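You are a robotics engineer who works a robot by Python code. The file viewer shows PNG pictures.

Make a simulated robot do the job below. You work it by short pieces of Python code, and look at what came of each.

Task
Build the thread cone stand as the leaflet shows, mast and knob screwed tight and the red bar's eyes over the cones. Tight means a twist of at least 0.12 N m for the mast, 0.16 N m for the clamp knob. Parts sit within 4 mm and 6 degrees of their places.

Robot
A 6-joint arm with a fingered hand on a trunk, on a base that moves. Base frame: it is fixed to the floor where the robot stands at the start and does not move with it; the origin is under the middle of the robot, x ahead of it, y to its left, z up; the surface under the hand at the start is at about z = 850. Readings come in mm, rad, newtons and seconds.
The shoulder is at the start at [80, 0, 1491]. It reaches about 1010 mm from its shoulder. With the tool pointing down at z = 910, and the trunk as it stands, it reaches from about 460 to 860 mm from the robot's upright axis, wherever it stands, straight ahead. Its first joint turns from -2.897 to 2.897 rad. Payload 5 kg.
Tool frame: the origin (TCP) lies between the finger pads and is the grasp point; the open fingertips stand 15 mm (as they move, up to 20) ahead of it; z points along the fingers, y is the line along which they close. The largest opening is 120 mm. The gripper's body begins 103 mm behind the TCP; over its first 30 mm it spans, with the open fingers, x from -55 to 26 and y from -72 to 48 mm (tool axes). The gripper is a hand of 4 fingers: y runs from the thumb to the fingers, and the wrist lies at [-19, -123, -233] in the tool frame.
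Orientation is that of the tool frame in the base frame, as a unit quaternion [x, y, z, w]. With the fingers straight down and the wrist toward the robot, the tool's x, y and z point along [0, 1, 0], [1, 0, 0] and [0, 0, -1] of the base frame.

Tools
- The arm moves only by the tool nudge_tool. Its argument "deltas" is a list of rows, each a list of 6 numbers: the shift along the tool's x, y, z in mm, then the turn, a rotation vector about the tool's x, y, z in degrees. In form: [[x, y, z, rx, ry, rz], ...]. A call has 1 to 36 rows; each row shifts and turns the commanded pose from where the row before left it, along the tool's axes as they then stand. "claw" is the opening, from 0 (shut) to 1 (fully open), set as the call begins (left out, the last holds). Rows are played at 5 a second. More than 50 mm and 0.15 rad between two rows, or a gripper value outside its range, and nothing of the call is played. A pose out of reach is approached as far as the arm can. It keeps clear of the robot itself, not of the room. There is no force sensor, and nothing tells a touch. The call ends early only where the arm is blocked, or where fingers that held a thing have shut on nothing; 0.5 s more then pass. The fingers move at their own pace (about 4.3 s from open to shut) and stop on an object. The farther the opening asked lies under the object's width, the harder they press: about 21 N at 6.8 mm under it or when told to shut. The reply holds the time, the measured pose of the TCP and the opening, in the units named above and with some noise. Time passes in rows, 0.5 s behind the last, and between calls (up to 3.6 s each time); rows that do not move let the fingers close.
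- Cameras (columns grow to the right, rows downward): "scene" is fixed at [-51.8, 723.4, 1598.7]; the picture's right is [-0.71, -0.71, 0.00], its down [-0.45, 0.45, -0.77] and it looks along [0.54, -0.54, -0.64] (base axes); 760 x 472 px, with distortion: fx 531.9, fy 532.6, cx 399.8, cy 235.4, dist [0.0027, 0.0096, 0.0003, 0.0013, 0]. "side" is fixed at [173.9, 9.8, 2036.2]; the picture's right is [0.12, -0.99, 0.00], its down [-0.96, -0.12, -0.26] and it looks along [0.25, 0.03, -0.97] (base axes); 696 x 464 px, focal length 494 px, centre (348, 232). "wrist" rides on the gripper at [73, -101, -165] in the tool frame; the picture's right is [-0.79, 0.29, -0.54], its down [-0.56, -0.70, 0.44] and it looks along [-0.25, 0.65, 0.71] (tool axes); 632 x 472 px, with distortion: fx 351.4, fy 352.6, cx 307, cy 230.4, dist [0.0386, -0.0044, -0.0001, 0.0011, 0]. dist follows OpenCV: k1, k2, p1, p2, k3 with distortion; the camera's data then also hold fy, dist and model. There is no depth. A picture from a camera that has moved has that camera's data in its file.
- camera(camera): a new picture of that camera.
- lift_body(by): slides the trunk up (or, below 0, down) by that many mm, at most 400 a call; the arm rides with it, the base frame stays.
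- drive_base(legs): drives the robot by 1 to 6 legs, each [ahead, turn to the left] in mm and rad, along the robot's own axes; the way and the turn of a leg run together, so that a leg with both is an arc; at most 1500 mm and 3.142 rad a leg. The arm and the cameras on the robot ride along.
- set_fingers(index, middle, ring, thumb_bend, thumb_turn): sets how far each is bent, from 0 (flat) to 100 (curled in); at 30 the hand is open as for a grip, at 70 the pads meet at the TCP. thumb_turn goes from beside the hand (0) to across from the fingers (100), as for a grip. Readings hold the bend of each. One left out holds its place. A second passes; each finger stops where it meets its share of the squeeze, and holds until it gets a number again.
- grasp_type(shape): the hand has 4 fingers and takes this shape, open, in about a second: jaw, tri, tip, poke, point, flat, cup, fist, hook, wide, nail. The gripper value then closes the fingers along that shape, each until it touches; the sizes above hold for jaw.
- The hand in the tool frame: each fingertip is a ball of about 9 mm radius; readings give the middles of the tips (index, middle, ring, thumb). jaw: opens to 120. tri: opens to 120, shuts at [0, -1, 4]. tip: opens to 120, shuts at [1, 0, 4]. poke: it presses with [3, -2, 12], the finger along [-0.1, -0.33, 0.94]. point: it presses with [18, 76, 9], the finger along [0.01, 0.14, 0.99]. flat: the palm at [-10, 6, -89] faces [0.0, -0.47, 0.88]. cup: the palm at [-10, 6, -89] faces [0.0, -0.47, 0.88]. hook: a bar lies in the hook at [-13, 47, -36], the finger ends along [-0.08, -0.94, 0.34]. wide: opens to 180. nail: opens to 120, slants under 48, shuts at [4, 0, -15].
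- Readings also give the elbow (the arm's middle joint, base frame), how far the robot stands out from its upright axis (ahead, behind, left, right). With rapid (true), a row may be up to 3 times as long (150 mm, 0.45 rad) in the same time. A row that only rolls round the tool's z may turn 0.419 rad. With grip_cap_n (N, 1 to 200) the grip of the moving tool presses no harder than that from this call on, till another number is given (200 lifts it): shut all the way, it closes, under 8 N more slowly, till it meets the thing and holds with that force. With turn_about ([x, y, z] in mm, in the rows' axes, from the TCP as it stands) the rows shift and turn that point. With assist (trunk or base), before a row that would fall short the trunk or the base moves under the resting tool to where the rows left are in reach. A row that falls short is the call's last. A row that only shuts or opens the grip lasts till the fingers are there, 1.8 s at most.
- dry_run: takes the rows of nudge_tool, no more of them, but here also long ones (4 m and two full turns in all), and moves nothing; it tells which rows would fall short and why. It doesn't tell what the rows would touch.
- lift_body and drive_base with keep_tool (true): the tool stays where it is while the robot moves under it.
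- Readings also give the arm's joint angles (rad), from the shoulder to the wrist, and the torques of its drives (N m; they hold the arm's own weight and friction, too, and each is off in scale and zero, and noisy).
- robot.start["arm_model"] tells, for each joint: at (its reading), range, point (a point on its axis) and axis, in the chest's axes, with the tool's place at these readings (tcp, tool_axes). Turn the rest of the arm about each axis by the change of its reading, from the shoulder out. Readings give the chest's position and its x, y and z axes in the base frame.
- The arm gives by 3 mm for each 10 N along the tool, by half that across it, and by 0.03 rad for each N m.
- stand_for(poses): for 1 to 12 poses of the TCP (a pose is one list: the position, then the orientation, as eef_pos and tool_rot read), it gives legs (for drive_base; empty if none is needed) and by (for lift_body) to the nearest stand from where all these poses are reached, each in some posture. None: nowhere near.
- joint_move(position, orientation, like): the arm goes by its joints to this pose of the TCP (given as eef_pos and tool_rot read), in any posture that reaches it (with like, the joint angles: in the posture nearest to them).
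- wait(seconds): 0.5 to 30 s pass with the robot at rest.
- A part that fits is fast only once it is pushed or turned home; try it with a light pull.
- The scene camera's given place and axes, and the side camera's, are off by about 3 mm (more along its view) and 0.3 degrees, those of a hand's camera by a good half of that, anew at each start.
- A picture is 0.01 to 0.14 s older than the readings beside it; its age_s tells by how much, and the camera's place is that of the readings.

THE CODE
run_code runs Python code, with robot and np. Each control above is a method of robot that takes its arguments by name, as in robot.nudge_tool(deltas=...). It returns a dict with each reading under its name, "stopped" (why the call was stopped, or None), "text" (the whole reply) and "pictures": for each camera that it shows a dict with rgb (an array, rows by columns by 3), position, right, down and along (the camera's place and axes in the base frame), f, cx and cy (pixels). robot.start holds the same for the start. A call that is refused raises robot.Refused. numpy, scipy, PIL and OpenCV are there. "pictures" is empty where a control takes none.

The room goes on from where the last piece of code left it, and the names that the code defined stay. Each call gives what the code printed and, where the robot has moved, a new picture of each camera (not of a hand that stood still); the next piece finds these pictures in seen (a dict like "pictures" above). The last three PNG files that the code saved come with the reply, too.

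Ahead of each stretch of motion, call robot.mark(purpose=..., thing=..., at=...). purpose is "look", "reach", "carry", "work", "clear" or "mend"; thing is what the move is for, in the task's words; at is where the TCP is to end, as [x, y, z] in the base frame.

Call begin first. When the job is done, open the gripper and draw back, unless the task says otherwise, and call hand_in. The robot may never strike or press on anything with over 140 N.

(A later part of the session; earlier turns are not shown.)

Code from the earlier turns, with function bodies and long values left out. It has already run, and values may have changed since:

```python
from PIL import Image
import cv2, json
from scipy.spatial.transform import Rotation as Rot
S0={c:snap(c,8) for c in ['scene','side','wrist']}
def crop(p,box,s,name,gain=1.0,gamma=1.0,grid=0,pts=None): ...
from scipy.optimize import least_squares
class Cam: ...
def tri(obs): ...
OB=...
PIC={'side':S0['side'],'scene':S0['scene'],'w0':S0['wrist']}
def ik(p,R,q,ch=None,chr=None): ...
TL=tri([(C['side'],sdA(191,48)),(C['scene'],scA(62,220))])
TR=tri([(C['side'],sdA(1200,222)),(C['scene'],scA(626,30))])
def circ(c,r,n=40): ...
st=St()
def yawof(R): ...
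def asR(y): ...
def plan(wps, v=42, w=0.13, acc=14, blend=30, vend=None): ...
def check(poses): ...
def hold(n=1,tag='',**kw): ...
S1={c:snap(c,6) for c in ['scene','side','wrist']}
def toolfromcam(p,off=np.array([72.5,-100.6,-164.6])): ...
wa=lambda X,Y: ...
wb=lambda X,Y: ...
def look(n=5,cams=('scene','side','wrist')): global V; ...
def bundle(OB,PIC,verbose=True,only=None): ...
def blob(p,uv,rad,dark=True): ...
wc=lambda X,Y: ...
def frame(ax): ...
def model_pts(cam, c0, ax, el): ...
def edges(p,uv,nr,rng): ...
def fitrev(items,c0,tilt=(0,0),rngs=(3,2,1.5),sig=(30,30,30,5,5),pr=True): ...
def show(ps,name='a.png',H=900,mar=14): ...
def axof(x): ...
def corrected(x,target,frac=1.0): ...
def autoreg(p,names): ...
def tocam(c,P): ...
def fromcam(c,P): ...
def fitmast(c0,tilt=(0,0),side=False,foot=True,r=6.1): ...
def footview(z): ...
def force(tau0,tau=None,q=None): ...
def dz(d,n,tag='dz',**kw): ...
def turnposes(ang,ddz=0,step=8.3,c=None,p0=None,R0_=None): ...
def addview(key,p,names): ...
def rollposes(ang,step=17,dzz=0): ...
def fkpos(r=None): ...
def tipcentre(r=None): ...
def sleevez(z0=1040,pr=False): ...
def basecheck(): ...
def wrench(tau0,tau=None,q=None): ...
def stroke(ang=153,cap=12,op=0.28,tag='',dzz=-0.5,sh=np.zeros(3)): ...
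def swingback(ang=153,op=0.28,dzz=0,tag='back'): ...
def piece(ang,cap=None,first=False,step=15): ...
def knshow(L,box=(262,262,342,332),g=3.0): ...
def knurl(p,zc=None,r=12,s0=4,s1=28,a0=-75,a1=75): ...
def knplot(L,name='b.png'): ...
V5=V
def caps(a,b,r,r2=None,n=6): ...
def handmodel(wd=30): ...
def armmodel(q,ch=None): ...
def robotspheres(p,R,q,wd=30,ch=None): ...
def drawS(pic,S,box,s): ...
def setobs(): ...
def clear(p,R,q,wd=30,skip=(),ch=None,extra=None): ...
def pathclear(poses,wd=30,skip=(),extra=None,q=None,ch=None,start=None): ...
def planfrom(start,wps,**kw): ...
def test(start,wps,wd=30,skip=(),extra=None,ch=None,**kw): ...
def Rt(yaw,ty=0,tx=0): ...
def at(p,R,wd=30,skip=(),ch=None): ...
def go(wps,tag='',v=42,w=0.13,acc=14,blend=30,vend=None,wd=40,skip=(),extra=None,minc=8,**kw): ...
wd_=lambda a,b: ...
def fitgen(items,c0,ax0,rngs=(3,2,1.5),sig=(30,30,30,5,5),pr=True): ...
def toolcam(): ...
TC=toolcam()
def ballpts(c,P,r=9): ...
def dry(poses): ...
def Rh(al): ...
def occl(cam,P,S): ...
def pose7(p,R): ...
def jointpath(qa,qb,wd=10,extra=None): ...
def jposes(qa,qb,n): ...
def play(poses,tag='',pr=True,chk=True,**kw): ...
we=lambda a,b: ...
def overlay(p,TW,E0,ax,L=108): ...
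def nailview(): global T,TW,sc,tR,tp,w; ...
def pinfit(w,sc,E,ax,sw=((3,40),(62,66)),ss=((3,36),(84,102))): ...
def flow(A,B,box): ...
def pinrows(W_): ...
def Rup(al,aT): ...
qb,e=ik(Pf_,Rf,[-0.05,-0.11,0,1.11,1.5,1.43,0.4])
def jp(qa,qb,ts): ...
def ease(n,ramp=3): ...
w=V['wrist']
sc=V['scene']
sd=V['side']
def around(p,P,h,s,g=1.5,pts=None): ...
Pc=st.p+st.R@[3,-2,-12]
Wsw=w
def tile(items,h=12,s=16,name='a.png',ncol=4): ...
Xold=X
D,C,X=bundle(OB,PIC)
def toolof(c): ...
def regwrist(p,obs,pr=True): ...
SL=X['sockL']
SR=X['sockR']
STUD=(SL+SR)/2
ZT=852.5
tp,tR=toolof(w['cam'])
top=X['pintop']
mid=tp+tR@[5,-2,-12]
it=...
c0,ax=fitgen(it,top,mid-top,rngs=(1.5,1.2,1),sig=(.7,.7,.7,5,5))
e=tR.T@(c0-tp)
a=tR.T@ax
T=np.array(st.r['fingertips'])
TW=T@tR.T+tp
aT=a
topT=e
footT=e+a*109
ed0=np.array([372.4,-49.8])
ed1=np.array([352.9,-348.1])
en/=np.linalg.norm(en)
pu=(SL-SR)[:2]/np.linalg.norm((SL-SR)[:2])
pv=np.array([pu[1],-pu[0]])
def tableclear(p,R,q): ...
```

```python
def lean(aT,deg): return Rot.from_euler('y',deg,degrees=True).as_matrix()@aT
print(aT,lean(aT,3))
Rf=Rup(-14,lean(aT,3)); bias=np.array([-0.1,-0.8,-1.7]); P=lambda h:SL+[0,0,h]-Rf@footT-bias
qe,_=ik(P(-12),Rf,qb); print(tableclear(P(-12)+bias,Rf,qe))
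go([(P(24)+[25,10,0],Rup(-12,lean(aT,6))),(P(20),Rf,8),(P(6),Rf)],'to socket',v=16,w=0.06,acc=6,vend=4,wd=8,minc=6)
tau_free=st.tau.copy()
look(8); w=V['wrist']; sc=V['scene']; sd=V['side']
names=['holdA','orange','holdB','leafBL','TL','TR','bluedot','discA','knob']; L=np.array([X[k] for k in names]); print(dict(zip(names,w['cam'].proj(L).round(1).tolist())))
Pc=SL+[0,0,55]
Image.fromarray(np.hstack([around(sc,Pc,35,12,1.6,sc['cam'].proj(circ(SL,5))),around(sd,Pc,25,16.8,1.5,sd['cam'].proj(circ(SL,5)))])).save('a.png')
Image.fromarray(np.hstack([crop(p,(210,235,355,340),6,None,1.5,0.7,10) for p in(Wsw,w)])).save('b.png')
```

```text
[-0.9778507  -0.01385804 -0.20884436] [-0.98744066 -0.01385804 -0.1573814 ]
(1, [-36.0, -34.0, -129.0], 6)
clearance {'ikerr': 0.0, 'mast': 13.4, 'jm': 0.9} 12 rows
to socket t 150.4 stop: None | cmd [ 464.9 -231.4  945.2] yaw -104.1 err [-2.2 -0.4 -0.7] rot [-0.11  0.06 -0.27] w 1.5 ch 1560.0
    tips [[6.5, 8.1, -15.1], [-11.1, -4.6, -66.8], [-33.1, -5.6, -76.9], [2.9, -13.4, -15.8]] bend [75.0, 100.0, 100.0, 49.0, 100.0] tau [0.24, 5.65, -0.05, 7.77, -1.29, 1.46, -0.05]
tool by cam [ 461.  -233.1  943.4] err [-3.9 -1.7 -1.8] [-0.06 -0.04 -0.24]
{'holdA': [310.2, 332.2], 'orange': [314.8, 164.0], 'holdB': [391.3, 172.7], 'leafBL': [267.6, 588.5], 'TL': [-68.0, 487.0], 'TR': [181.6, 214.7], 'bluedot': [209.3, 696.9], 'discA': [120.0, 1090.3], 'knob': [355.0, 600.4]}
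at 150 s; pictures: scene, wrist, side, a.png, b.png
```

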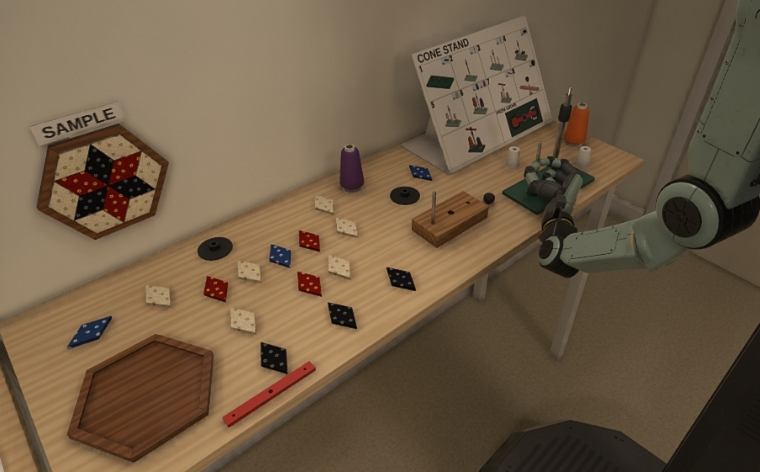

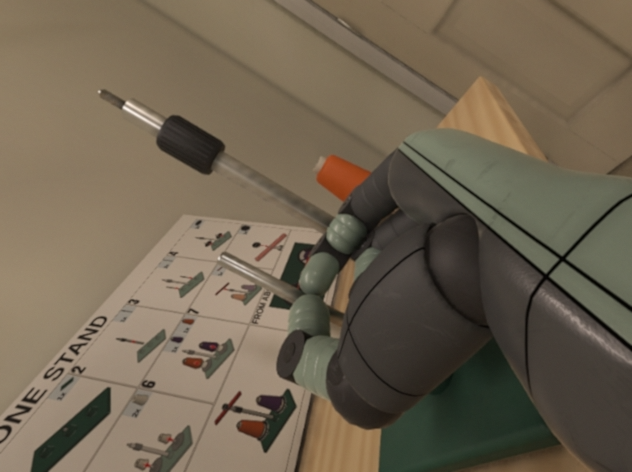

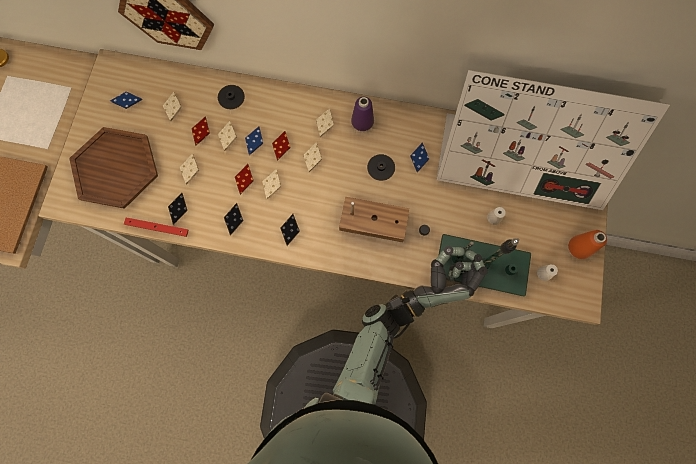

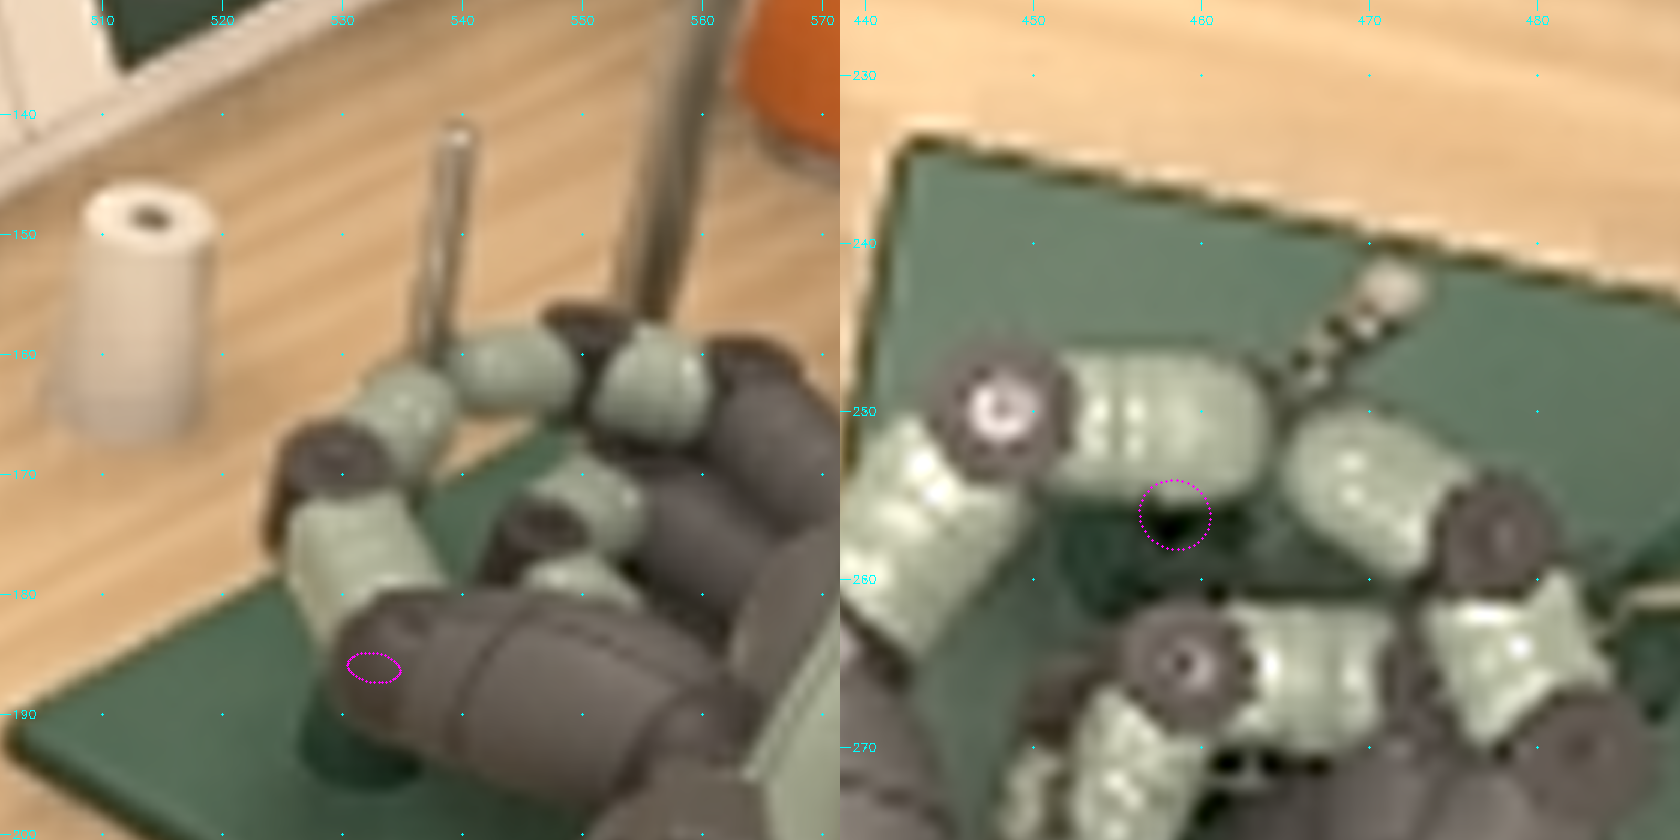

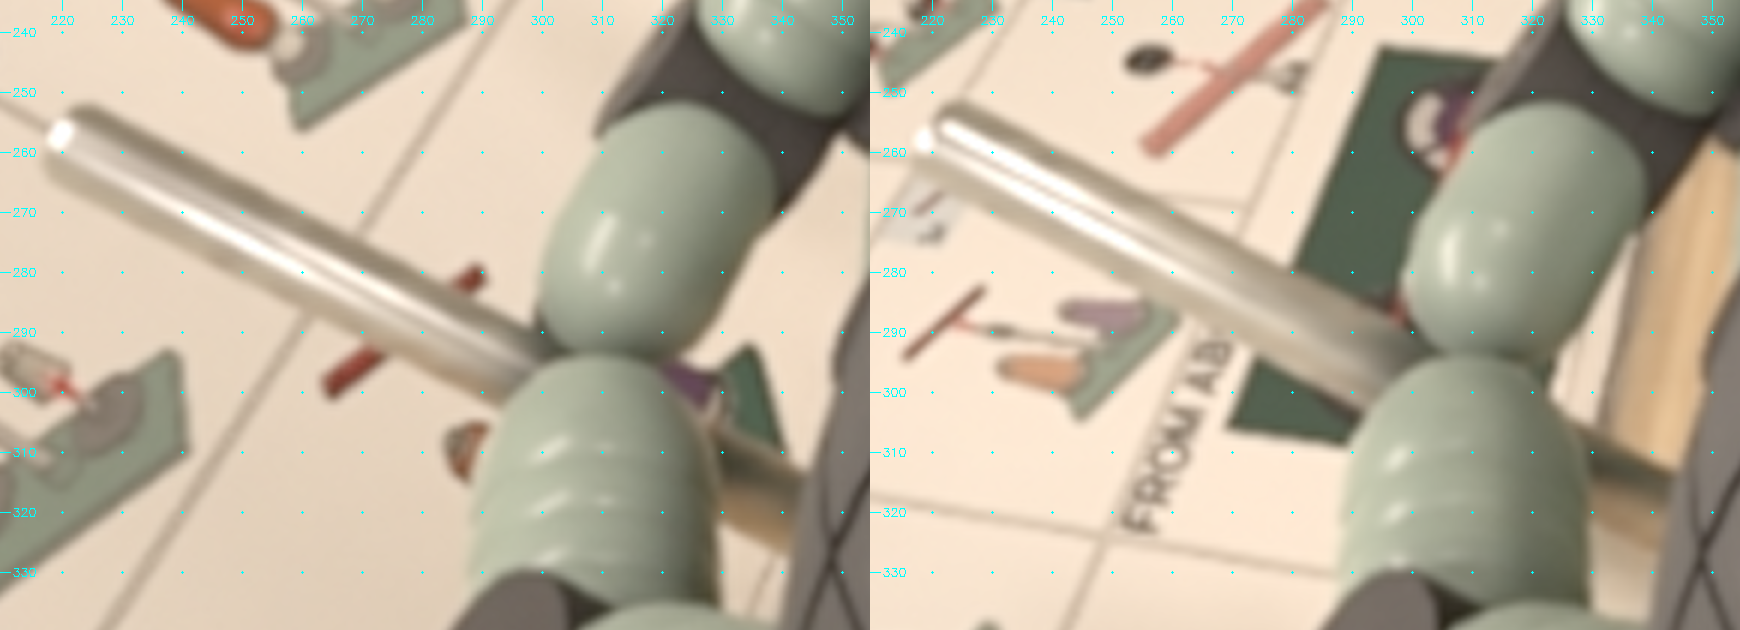

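```python
def regmast(w,obs,rngs=(2.5,1.5,1)):
    sig=np.array([1,1,1,.04,.04,.04]); Xs=np.array([o[0] for o in obs]); U=np.array([o[1] for o in obs]); d=np.zeros(6); c0=np.r_[STUD[:2],0]; up=np.array([0,0,1.])
    els=[('s',1037,1063,12,12,(1,-1)),('s',975,1025,6.8,6.8,(1,-1))]
    for rng in rngs:
        c=Cam(w,D['wrist']+d); E=[]
        for el in els:
            P_,Q=model_pts(c,c0,up,el); uv=c.proj(P_); tg=c.proj(Q)-uv; tg/=np.linalg.norm(tg,axis=1)[:,None]; nr=np.c_[-tg[:,1],tg[:,0]]; E.append(edges(w,uv,nr,rng*1.5)+(nr,))
        def f(d):
            c=Cam(w,D['wrist']+d); return np.concatenate([d/sig,(c.proj(Xs)-U).ravel()/0.4]+[((c.proj(model_pts(c,c0,up,el)[0])-e)*nr).sum(1)*ww/1.0 for el,(e,ww,nr) in zip(els,E)])
        d=least_squares(f,d,loss='soft_l1').x
    w['cam']=c=Cam(w,D['wrist']+d); w['tool']=toolof(c); w['ov']=[c.proj(model_pts(c,c0,up,el)[0]) for el in els]+[c.proj(Xs)]+[c.proj(circ(np.r_[STUD[:2],z],r,20)) for z,r in((1033,12),(1067,12),(1093,6.8),(1110,3))]
    print('reg',d.round(2),(c.proj(Xs)-U).round(1).tolist(),'tool-cmd',(w['tool'][0]-w['cmd'][0]).round(1))
w['cam']=Cam(w,D['wrist']); tile([(w,X['TR']),(w,X['orange']),(sd,SL+[4,-1,115]),(sc,SL+[4,-1,115])],name='b.png')
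regmast(w,[(X['TR'],(182.3,214.2))]); show([w],H=1000); WM=w
tp,tR=w['tool']; print('top by tool',tp+tR@topT,'foot by tool',tp+tR@footT-SL)
top=tri([(w['cam'],(219.2,256.8)),(sc['cam'],(539.7,141.3)),(sd['cam'],(471.4,242.6))]); print(top,tR.T@(top-tp),[(p['cam'].proj(top)).round(1) for p in(w,sc,sd)])
T=np.array(st.r['fingertips']); TW=T@tR.T+tp
Image.fromarray(np.hstack([around(p,Pc,30,14,1.4,overlay(p,TW,tp+tR@topT,tR@aT)) for p in(sc,sd)])).save('c.png')
print('sockR now vs start',np.array(blob(sd,sd['cam'].proj(SR),2.2))-blob(S1['side'],sd['cam'].proj(SR),2.2),'sockL after mast',np.array(blob(V5['side'],sd['cam'].proj(SL),2.2))-blob(S1['side'],sd['cam'].proj(SL),2.2))
```

```text
reg [-1.45  1.77  0.33  0.01 -0.    0.01] [[0.1, -0.4]] tool-cmd [-0.  -1.6 -1.4]
top by tool [ 456.27732973 -227.49862731  998.04122383] foot by tool [ 0.15473458 -0.7500478   6.28377114]
[ 456.40908171 -228.03051639  998.22970192] [55.25927138 -1.87629884 -0.6310723 ] [array([218.8, 256.4]), array([539.6, 141.4]), array([471.5, 242.6])]
sockR now vs start [0.02295913 0.08843083] sockL after mast [-0.02581225  0.07077511]
at 150 s; pictures: b.png, a.png, c.png
```

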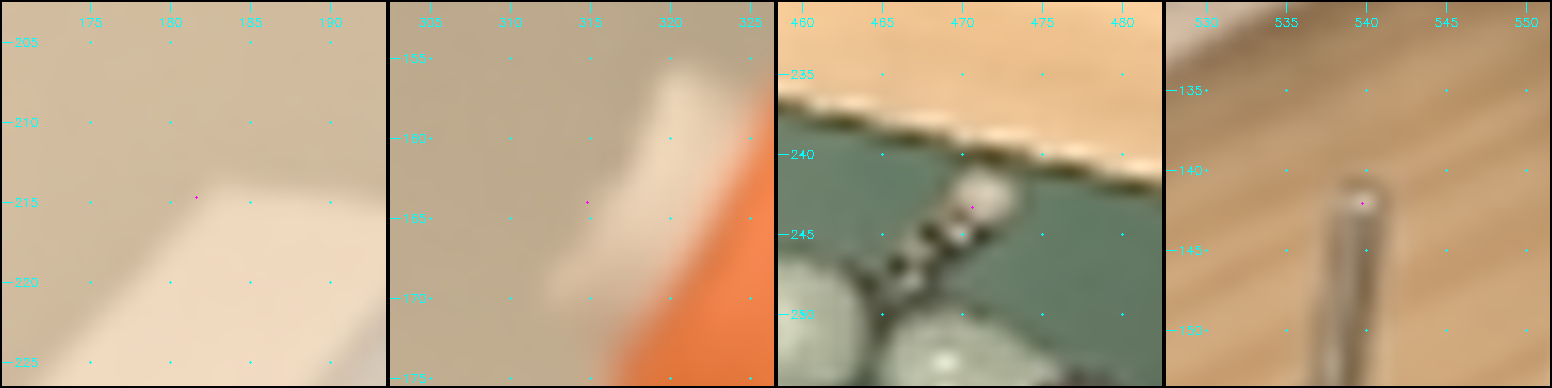

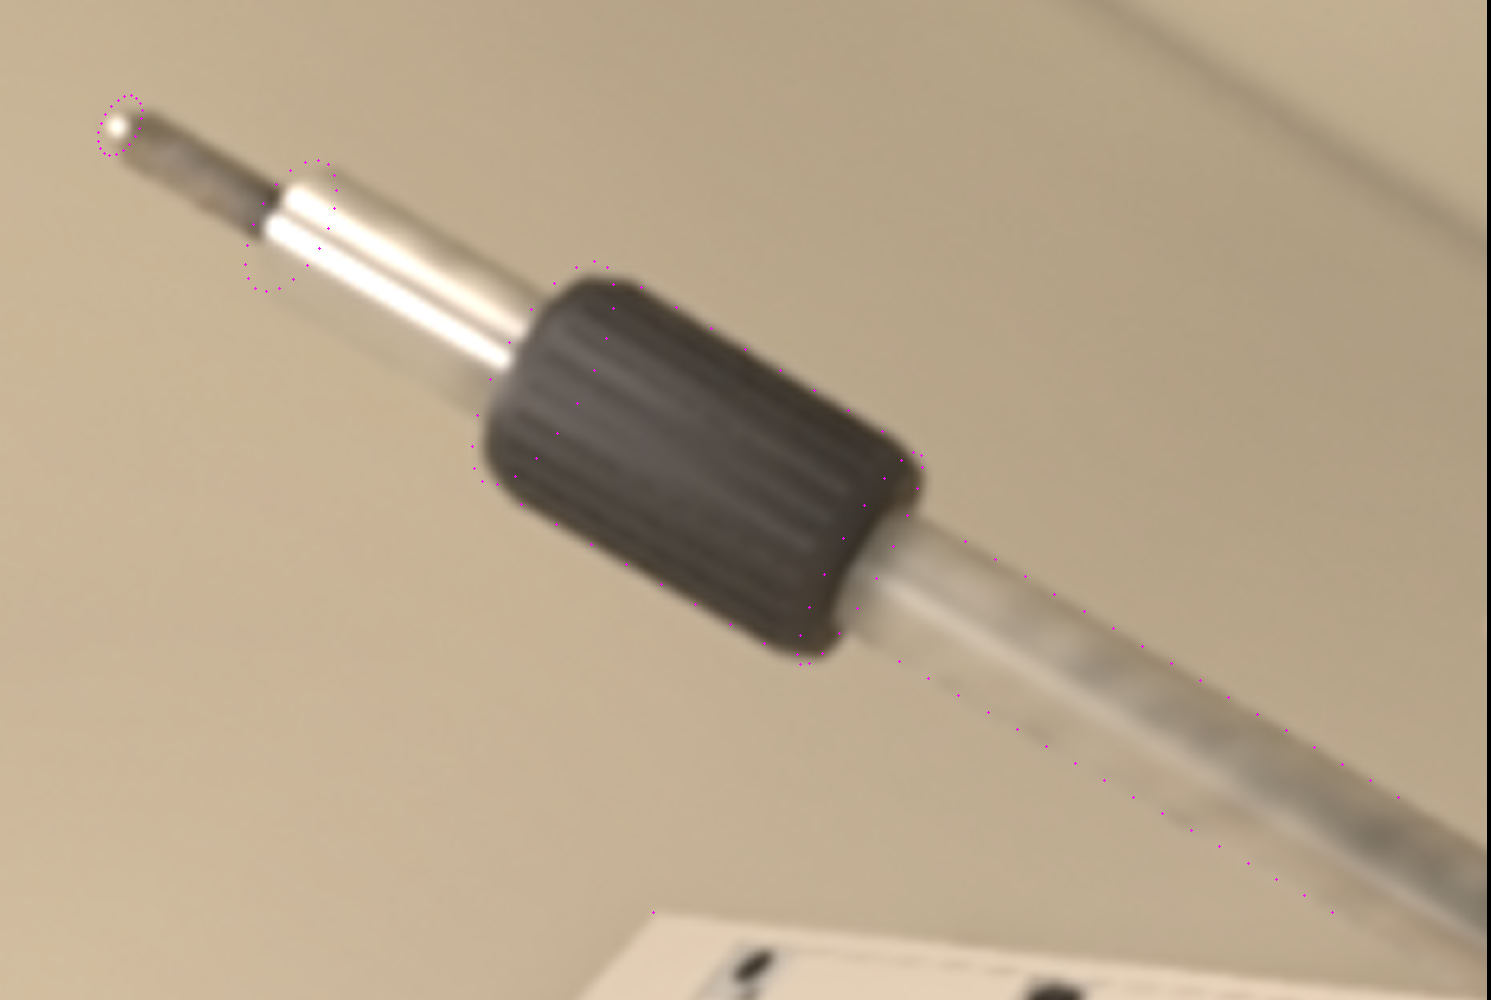

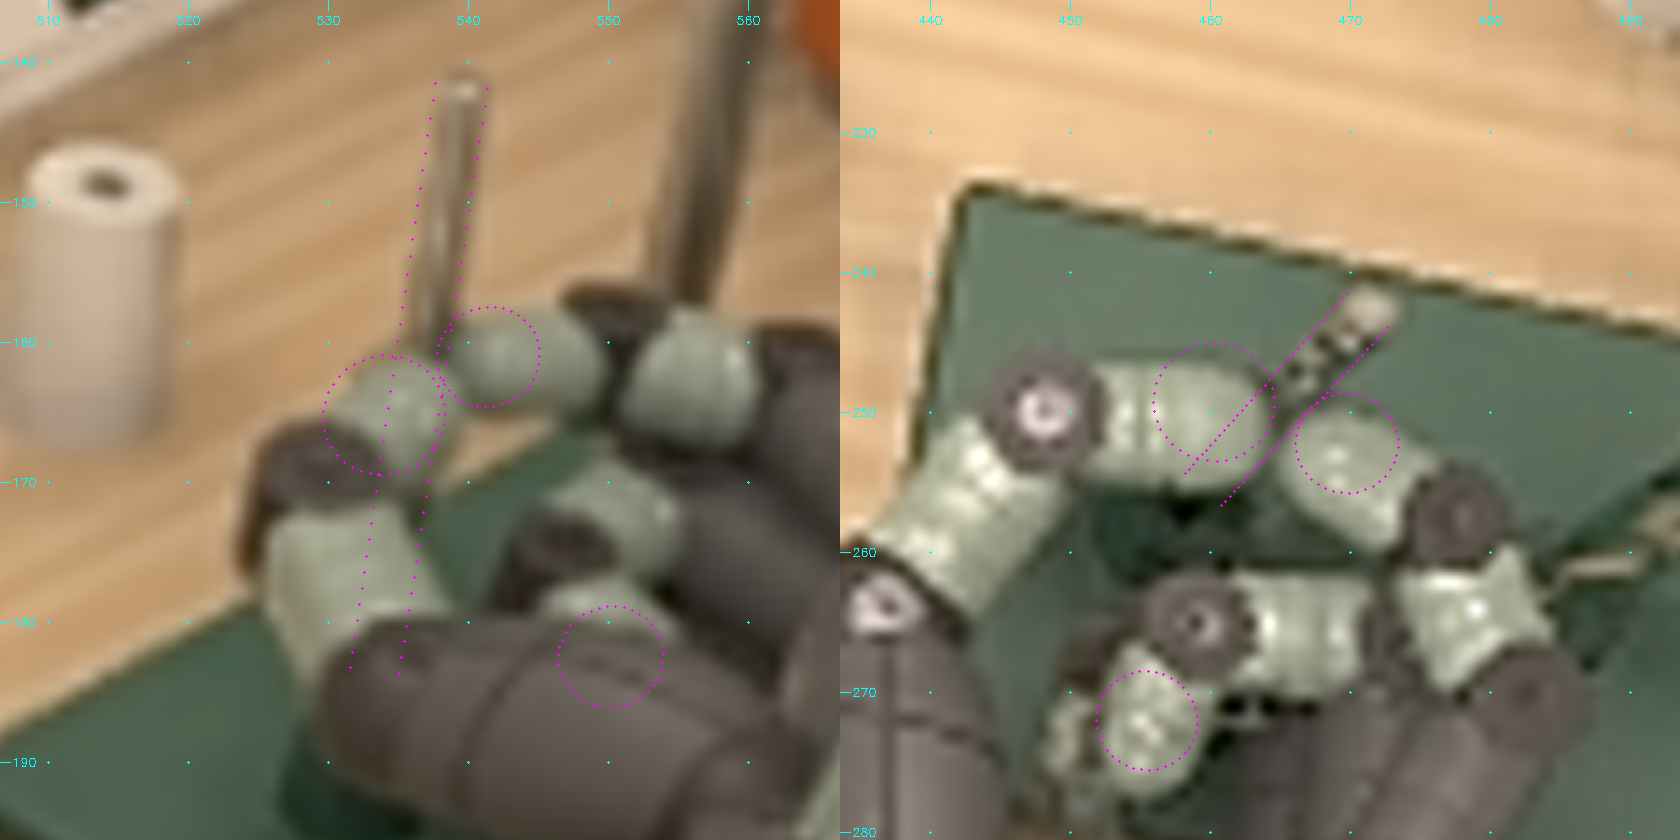

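```python
mid=tp+tR@[5,-3.07,-11.6]
it=[(w,('s',3,40,3.7,3.7,(1,-1))),(w,('s',68,72,3.7,3.7,(1,-1))),(sc,('s',3,44,3.5,3.5,(1,-1)))]
c0,ax=fitgen(it,top,mid-top,rngs=(1.5,1.2,1),sig=(.5,.5,.5,2,2)); print('foot',c0+ax*109-SL)
bg=S1['scene']['rgbf']; a=sc['rgbf']; k=a[140:158,522:532].mean((0,1))/bg[140:158,522:532].mean((0,1)); df=np.abs(a-bg*k).sum(2)
for v in(144,148,152,156,158):
    s=(top[2]-sc['cam'].atz((538,v),900)[2]); pts=sc['cam'].proj(top+np.linspace(0,1,100)[:,None]*(mid-top)*1.0); u=np.interp(v,pts[:,1],pts[:,0])
    print(v,round(u,2),df[v-1:v+2,533:544].mean(0).round(0))
# the same grip point as seen from the side in the two poses
Image.fromarray(crop(sd,(452,236,480,262),36,None,1.8,0.7,2,sd['cam'].proj(np.vstack([model_pts(sd['cam'],top,mid-top,('s',0,109,3.7,3.7,(1,-1)))[0],circ(SL,5)])))).save('a.png')
```

```text
fit [ 455.51 -227.44  998.28] [-0.0722  0.0473 -0.9963] sd [0.57 0.6  0.5  1.28 1.32] rms px [0.42, 0.29, 0.27]
foot [-3.07536601  3.14703804  6.79020894]
144 539.19 [ 1.  1.  2.  4. 11. 51. 57. 92. 61. 10.  4.]
148 538.58 [  1.   1.   1.   6.  29.  57.  72. 106.  18.   7.   1.]
152 537.97 [  1.   1.   5.  14.  63.  48. 136.  76.  10.   2.   1.]
156 537.37 [  1.   5.  11.  78.  91. 128. 114.  27.  10.   7.   7.]
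158 537.06 [  2.   8.  16.  92.  92. 164. 136.  58.  42.  36.  36.]
at 150 s; pictures: a.png
```

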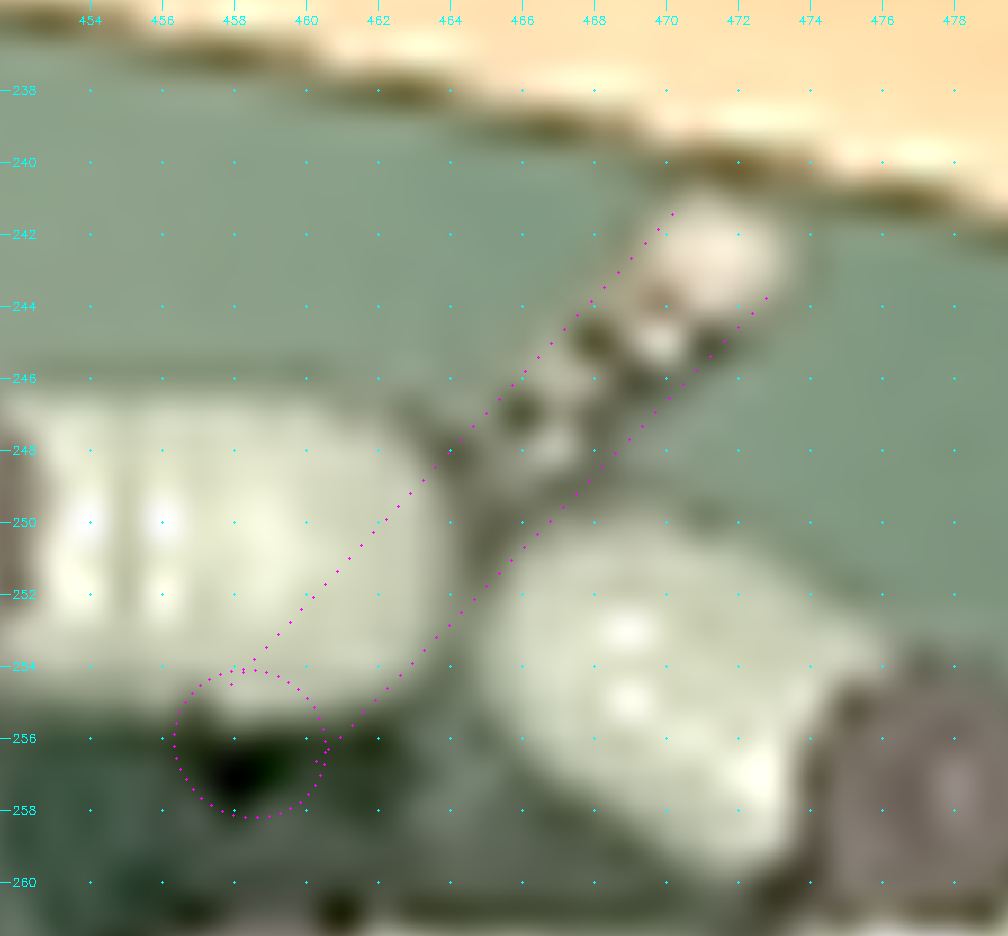

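```python
p0=st.p.copy(); play([(p0+[-0.4,0.6,-2.5],st.R),(p0+[-0.8,1.1,-5],st.R)],'lower'); print(force(tau_free))
def pinstate():
    global w,sc,sd,tp,tR
    look(8); w=V['wrist']; sc=V['scene']; sd=V['side']
    uv0=w['cam'].proj(X['TR']); a=WM['rgbf'][202:227,170:195].sum(2).astype(np.float32); b=w['rgbf'].sum(2).astype(np.float32)
    M=np.float32([[1,0,170+uv0[0]-181.6],[0,1,202+uv0[1]-214.7]]); M=cv2.findTransformECC(a,b,M,cv2.MOTION_TRANSLATION,(3,100,1e-6),None,1)[1]
    regmast(w,[(X['TR'],(182.2-170+M[0,2],213.9-202+M[1,2]))]); tp,tR=w['tool']; print('foot by tool',(tp+tR@footT-SL).round(1))
    Image.fromarray(np.hstack([crop(sd,(450,238,478,264),30,None,1.8,0.7,2,sd['cam'].proj(np.vstack([circ(tp+tR@topT,3.7),circ(tp+tR@footT,3.7),circ(SL,5)]))),crop(sc,(520,135,560,195),13,None,1.6,0.8,10)])).save('a.png')
    Image.fromarray(np.hstack([crop(p,(210,235,355,340),6,None,1.5,0.7,10) for p in(WM,w)])).save('b.png')
pinstate()
```

```text
lower t 151.0 stop: None | cmd [ 464.1 -230.3  940.2] yaw -104.1 err [-2.8  0.4 -1.9] rot [-0.09  0.22 -0.27] w 1.5 ch 1560.0
    tips [[6.5, 8.1, -15.1], [-11.1, -4.6, -66.8], [-33.1, -5.6, -76.9], [2.9, -13.4, -15.8]] bend [75.0, 100.0, 100.0, 49.0, 100.0] tau [0.74, 5.92, 0.06, 7.86, -1.37, 1.47, -0.03]
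[-0.2  0.7 -0.1]
tool by cam [ 462.6 -229.3  938.6] err [-1.4  1.  -1.6] [-0.06  0.05 -0.11]
reg [ 0.68 -0.26  0.73  0.01  0.02  0.01] [[0.5, -0.5]] tool-cmd [ 0.2 -0.7 -2.1]
foot by tool [-0.5  1.2  0.6]
at 151 s; pictures: scene, wrist, side, a.png, b.png
```

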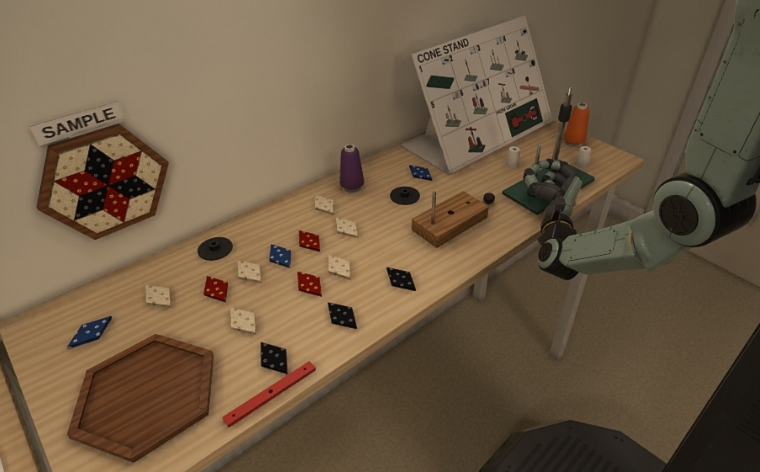

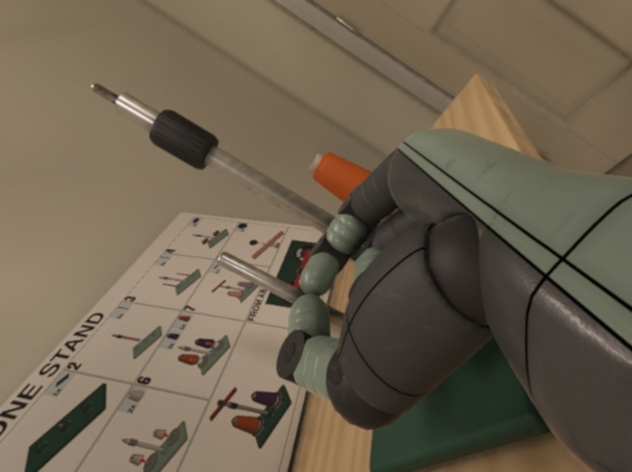

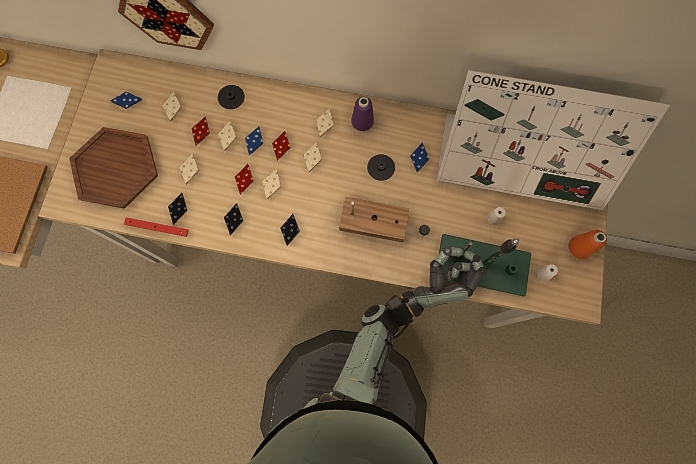

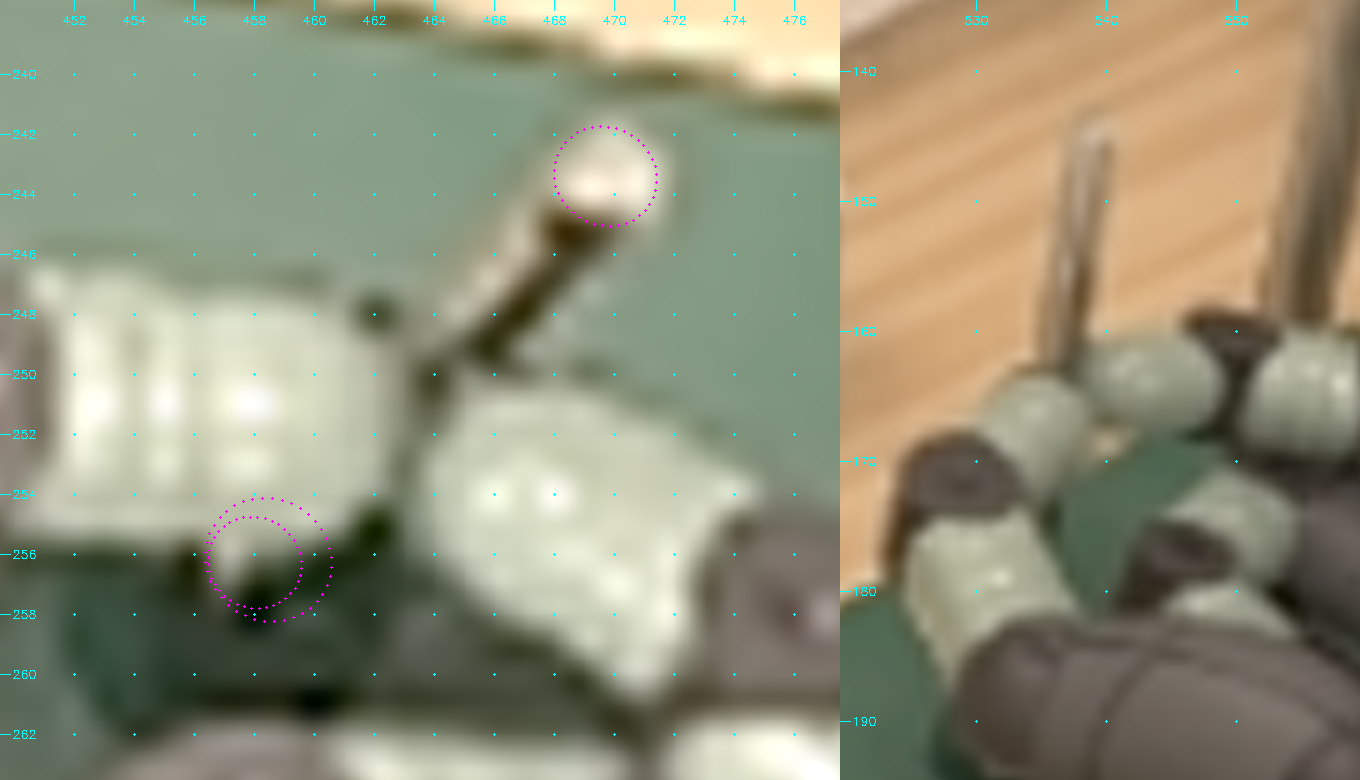

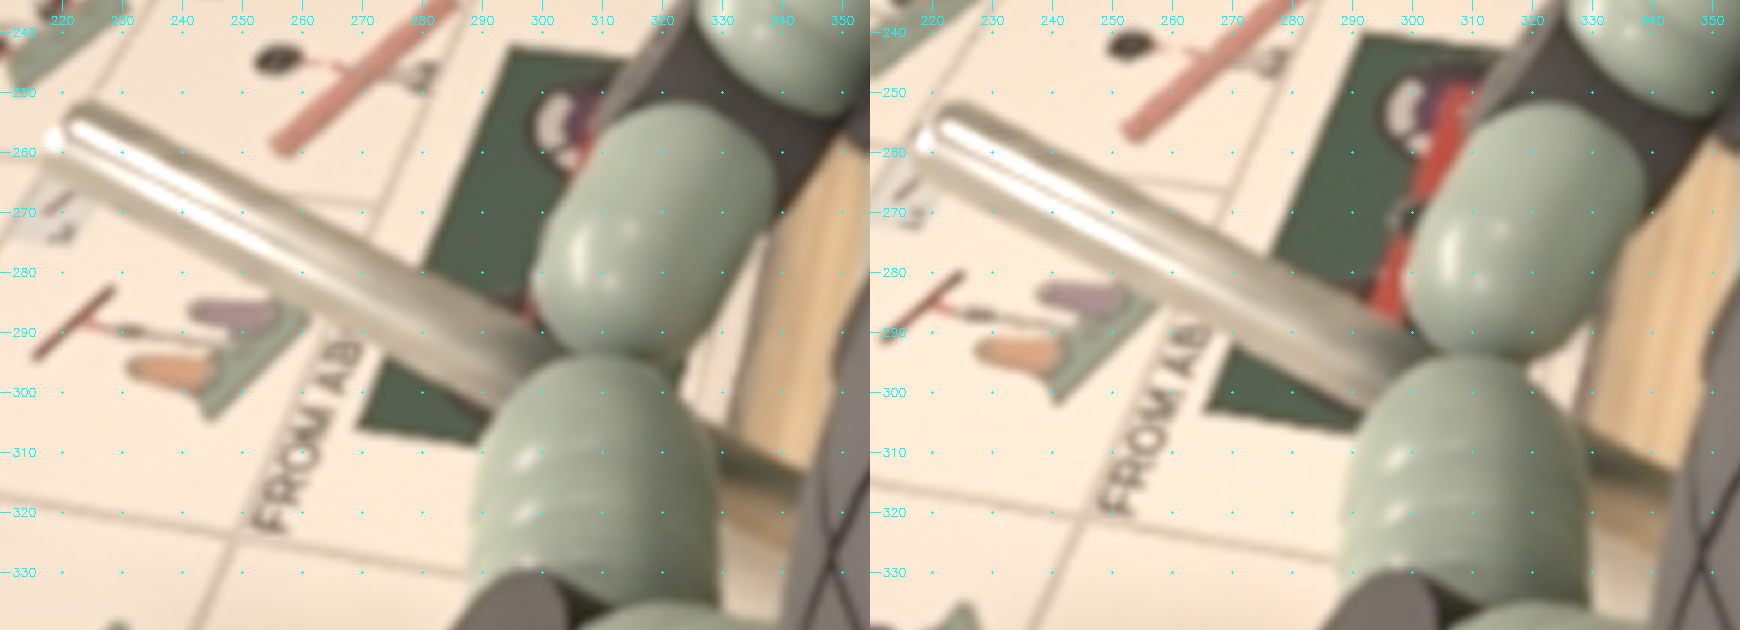

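```python
tau_free=(tau_free+st.tau)/2
p0=st.p.copy(); play([(p0+[0.2,-0.6,-0.6],st.R),(p0+[0.2,-0.7,-2],st.R),(p0+[0.1,-0.7,-3.3],st.R),(p0+[0.0,-0.7,-4.6],st.R)],'in'); print(force(tau_free))
pinstate()
```

```text
in t 152.1 stop: None | cmd [ 464.1 -231.   935.6] yaw -104.1 err [-1.4 -1.4 -1.8] rot [-0.09  0.22 -0.27] w 1.5 ch 1560.0
    tips [[6.5, 8.1, -15.1], [-11.1, -4.6, -66.8], [-33.1, -5.6, -76.9], [2.9, -13.4, -15.8]] bend [75.0, 100.0, 100.0, 49.0, 100.0] tau [-0.02, 5.71, -0.08, 7.54, -1.07, 1.41, -0.11]
[-0.  -0.1  0.5]
tool by cam [ 463.  -230.7  934. ] err [-1.   0.3 -1.6] [-0.08  0.07 -0.23]
reg [ 0.18 -0.39  0.52  0.01  0.01  0.01] [[0.2, -0.4]] tool-cmd [ 0.7 -1.2 -1.5]
foot by tool [-0.1  0.  -3.4]
at 152 s; pictures: scene, wrist, side, a.png, b.png
```

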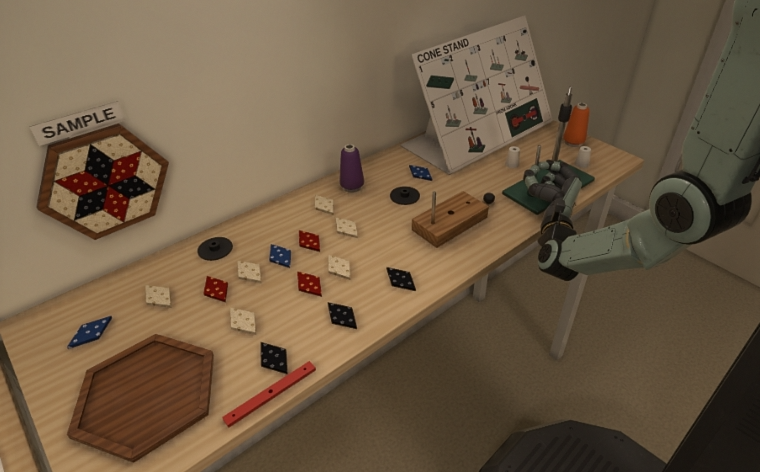

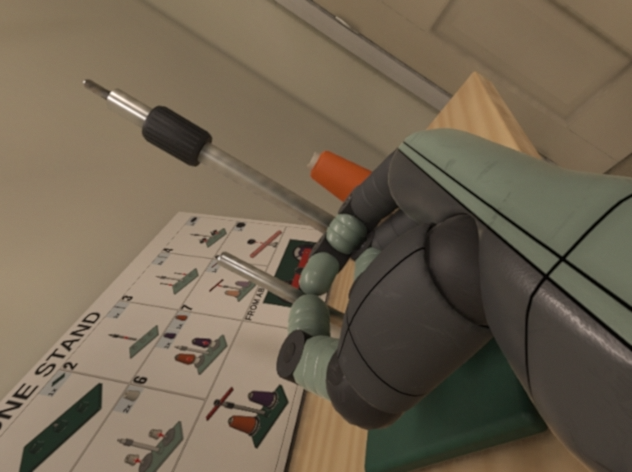

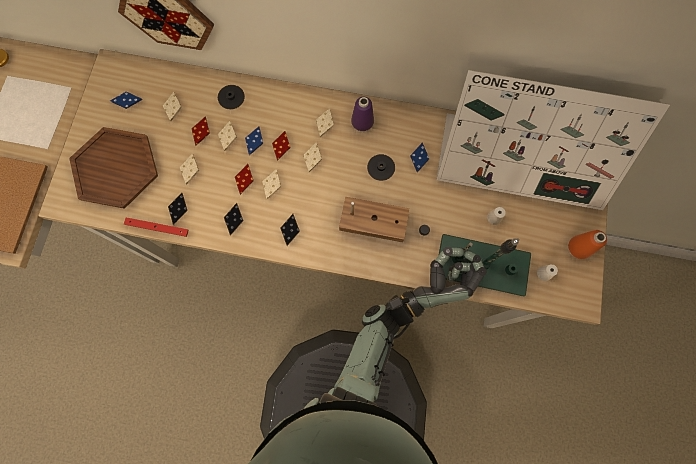

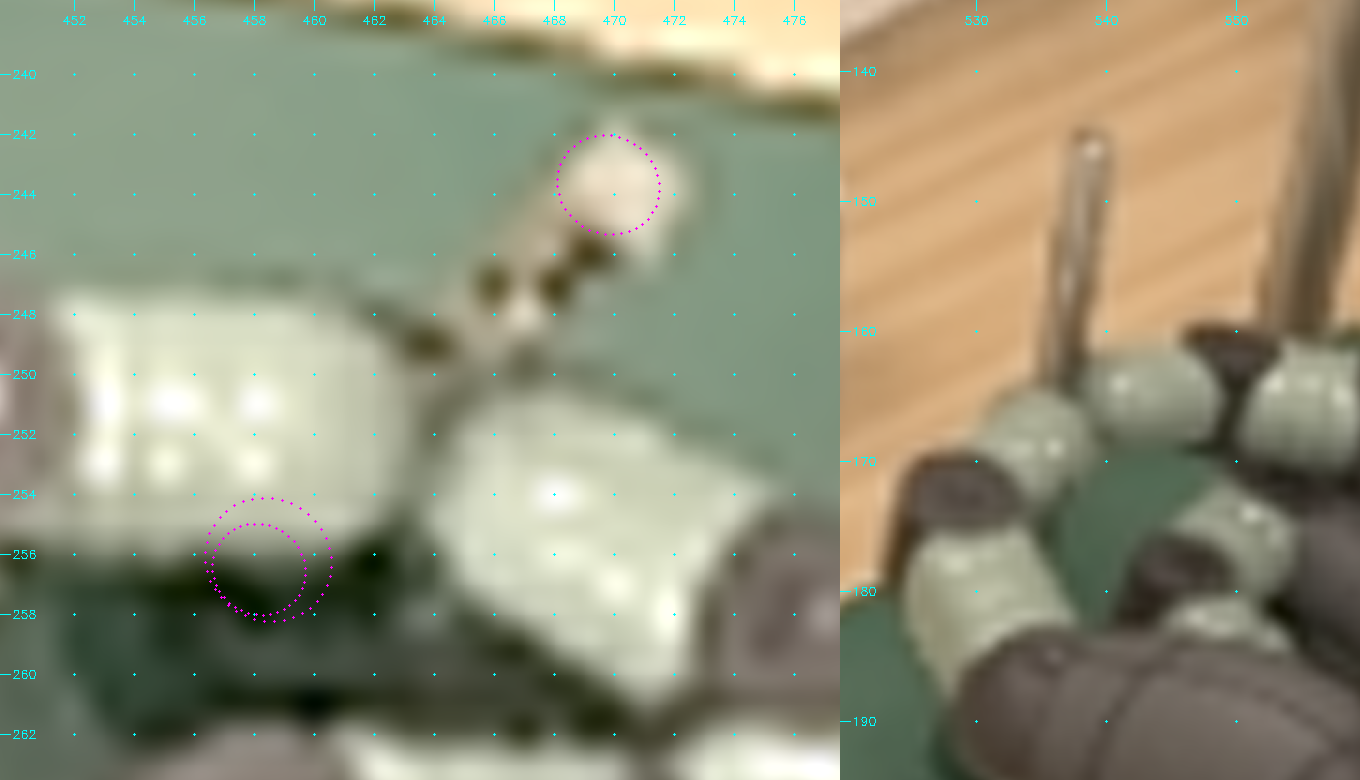

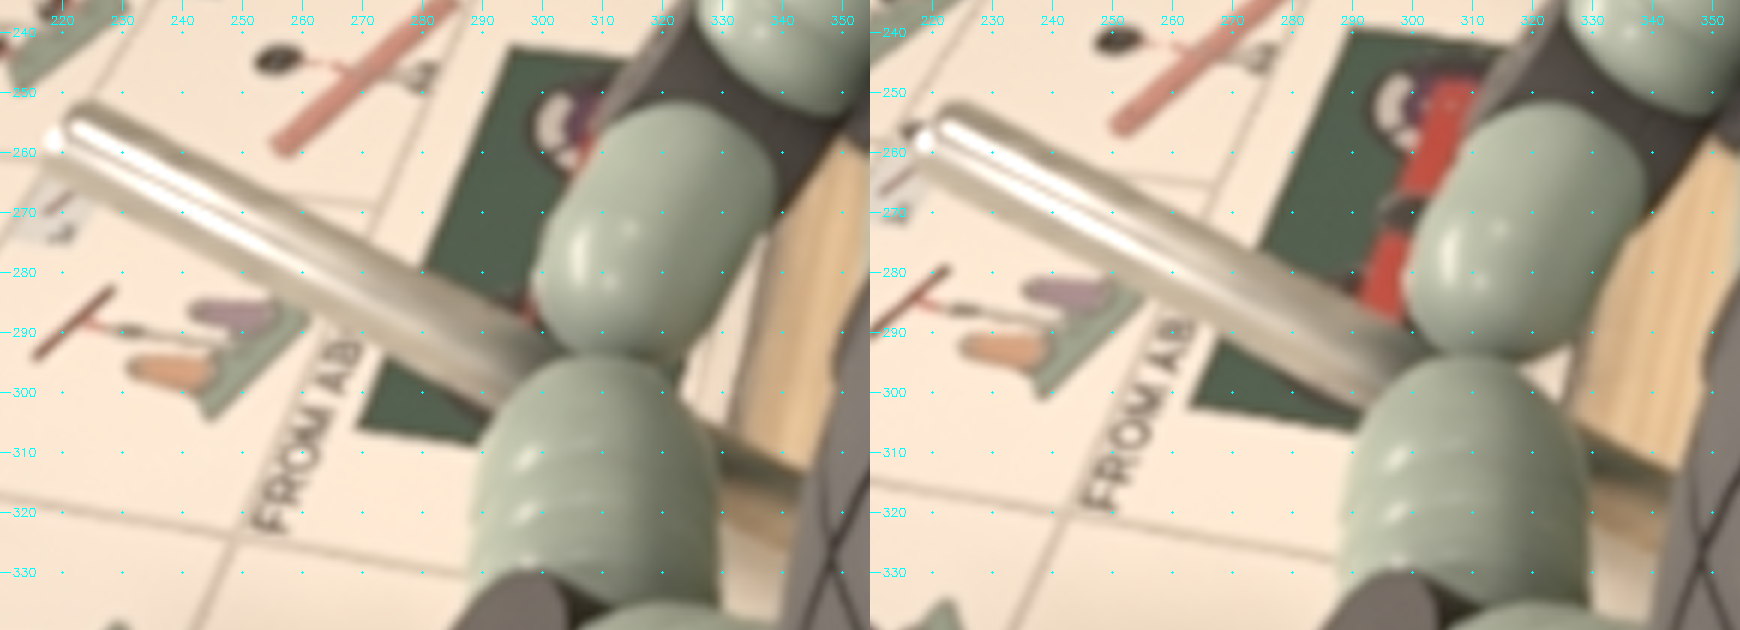

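```python
for k,d in enumerate([5,3,2.5,2.5]):
    v=np.array([-0.15,0.06,-1])*d; play([(st.p+v*0.5,st.R),(st.p+v,st.R)],'in',pr=False); F=force(tau_free); print(st.p.round(1),F,st.r['fingertips'][0],st.r['fingertips'][3])
    if F[2]>2: break
pinstate()
```

```text
[ 463.3 -230.7  930.6] [0.4 0.1 0.3] [6.5, 8.1, -15.1] [3.0, -13.0, -16.4]
[ 462.9 -230.5  927.6] [-0.2  0.5  0.4] [6.5, 8.1, -15.1] [3.0, -13.0, -16.4]
[ 462.5 -230.3  925.1] [0.4 0.3 0.1] [6.5, 8.1, -15.1] [3.0, -13.0, -16.4]
[ 462.1 -230.2  922.6] [0.1 0.3 0.3] [6.5, 8.1, -15.1] [3.0, -13.0, -16.4]
tool by cam [ 460.8 -231.4  921.8] err [-1.4 -1.2 -0.8] [-0.    0.06 -0.13]
reg [-0.11  0.88  0.63  0.01  0.01  0.01] [[0.4, -0.6]] tool-cmd [ 1.4 -2.  -1.2]
foot by tool [ -1.3   0.  -16.1]
at 155 s; pictures: scene, wrist, side, a.png, b.png
```

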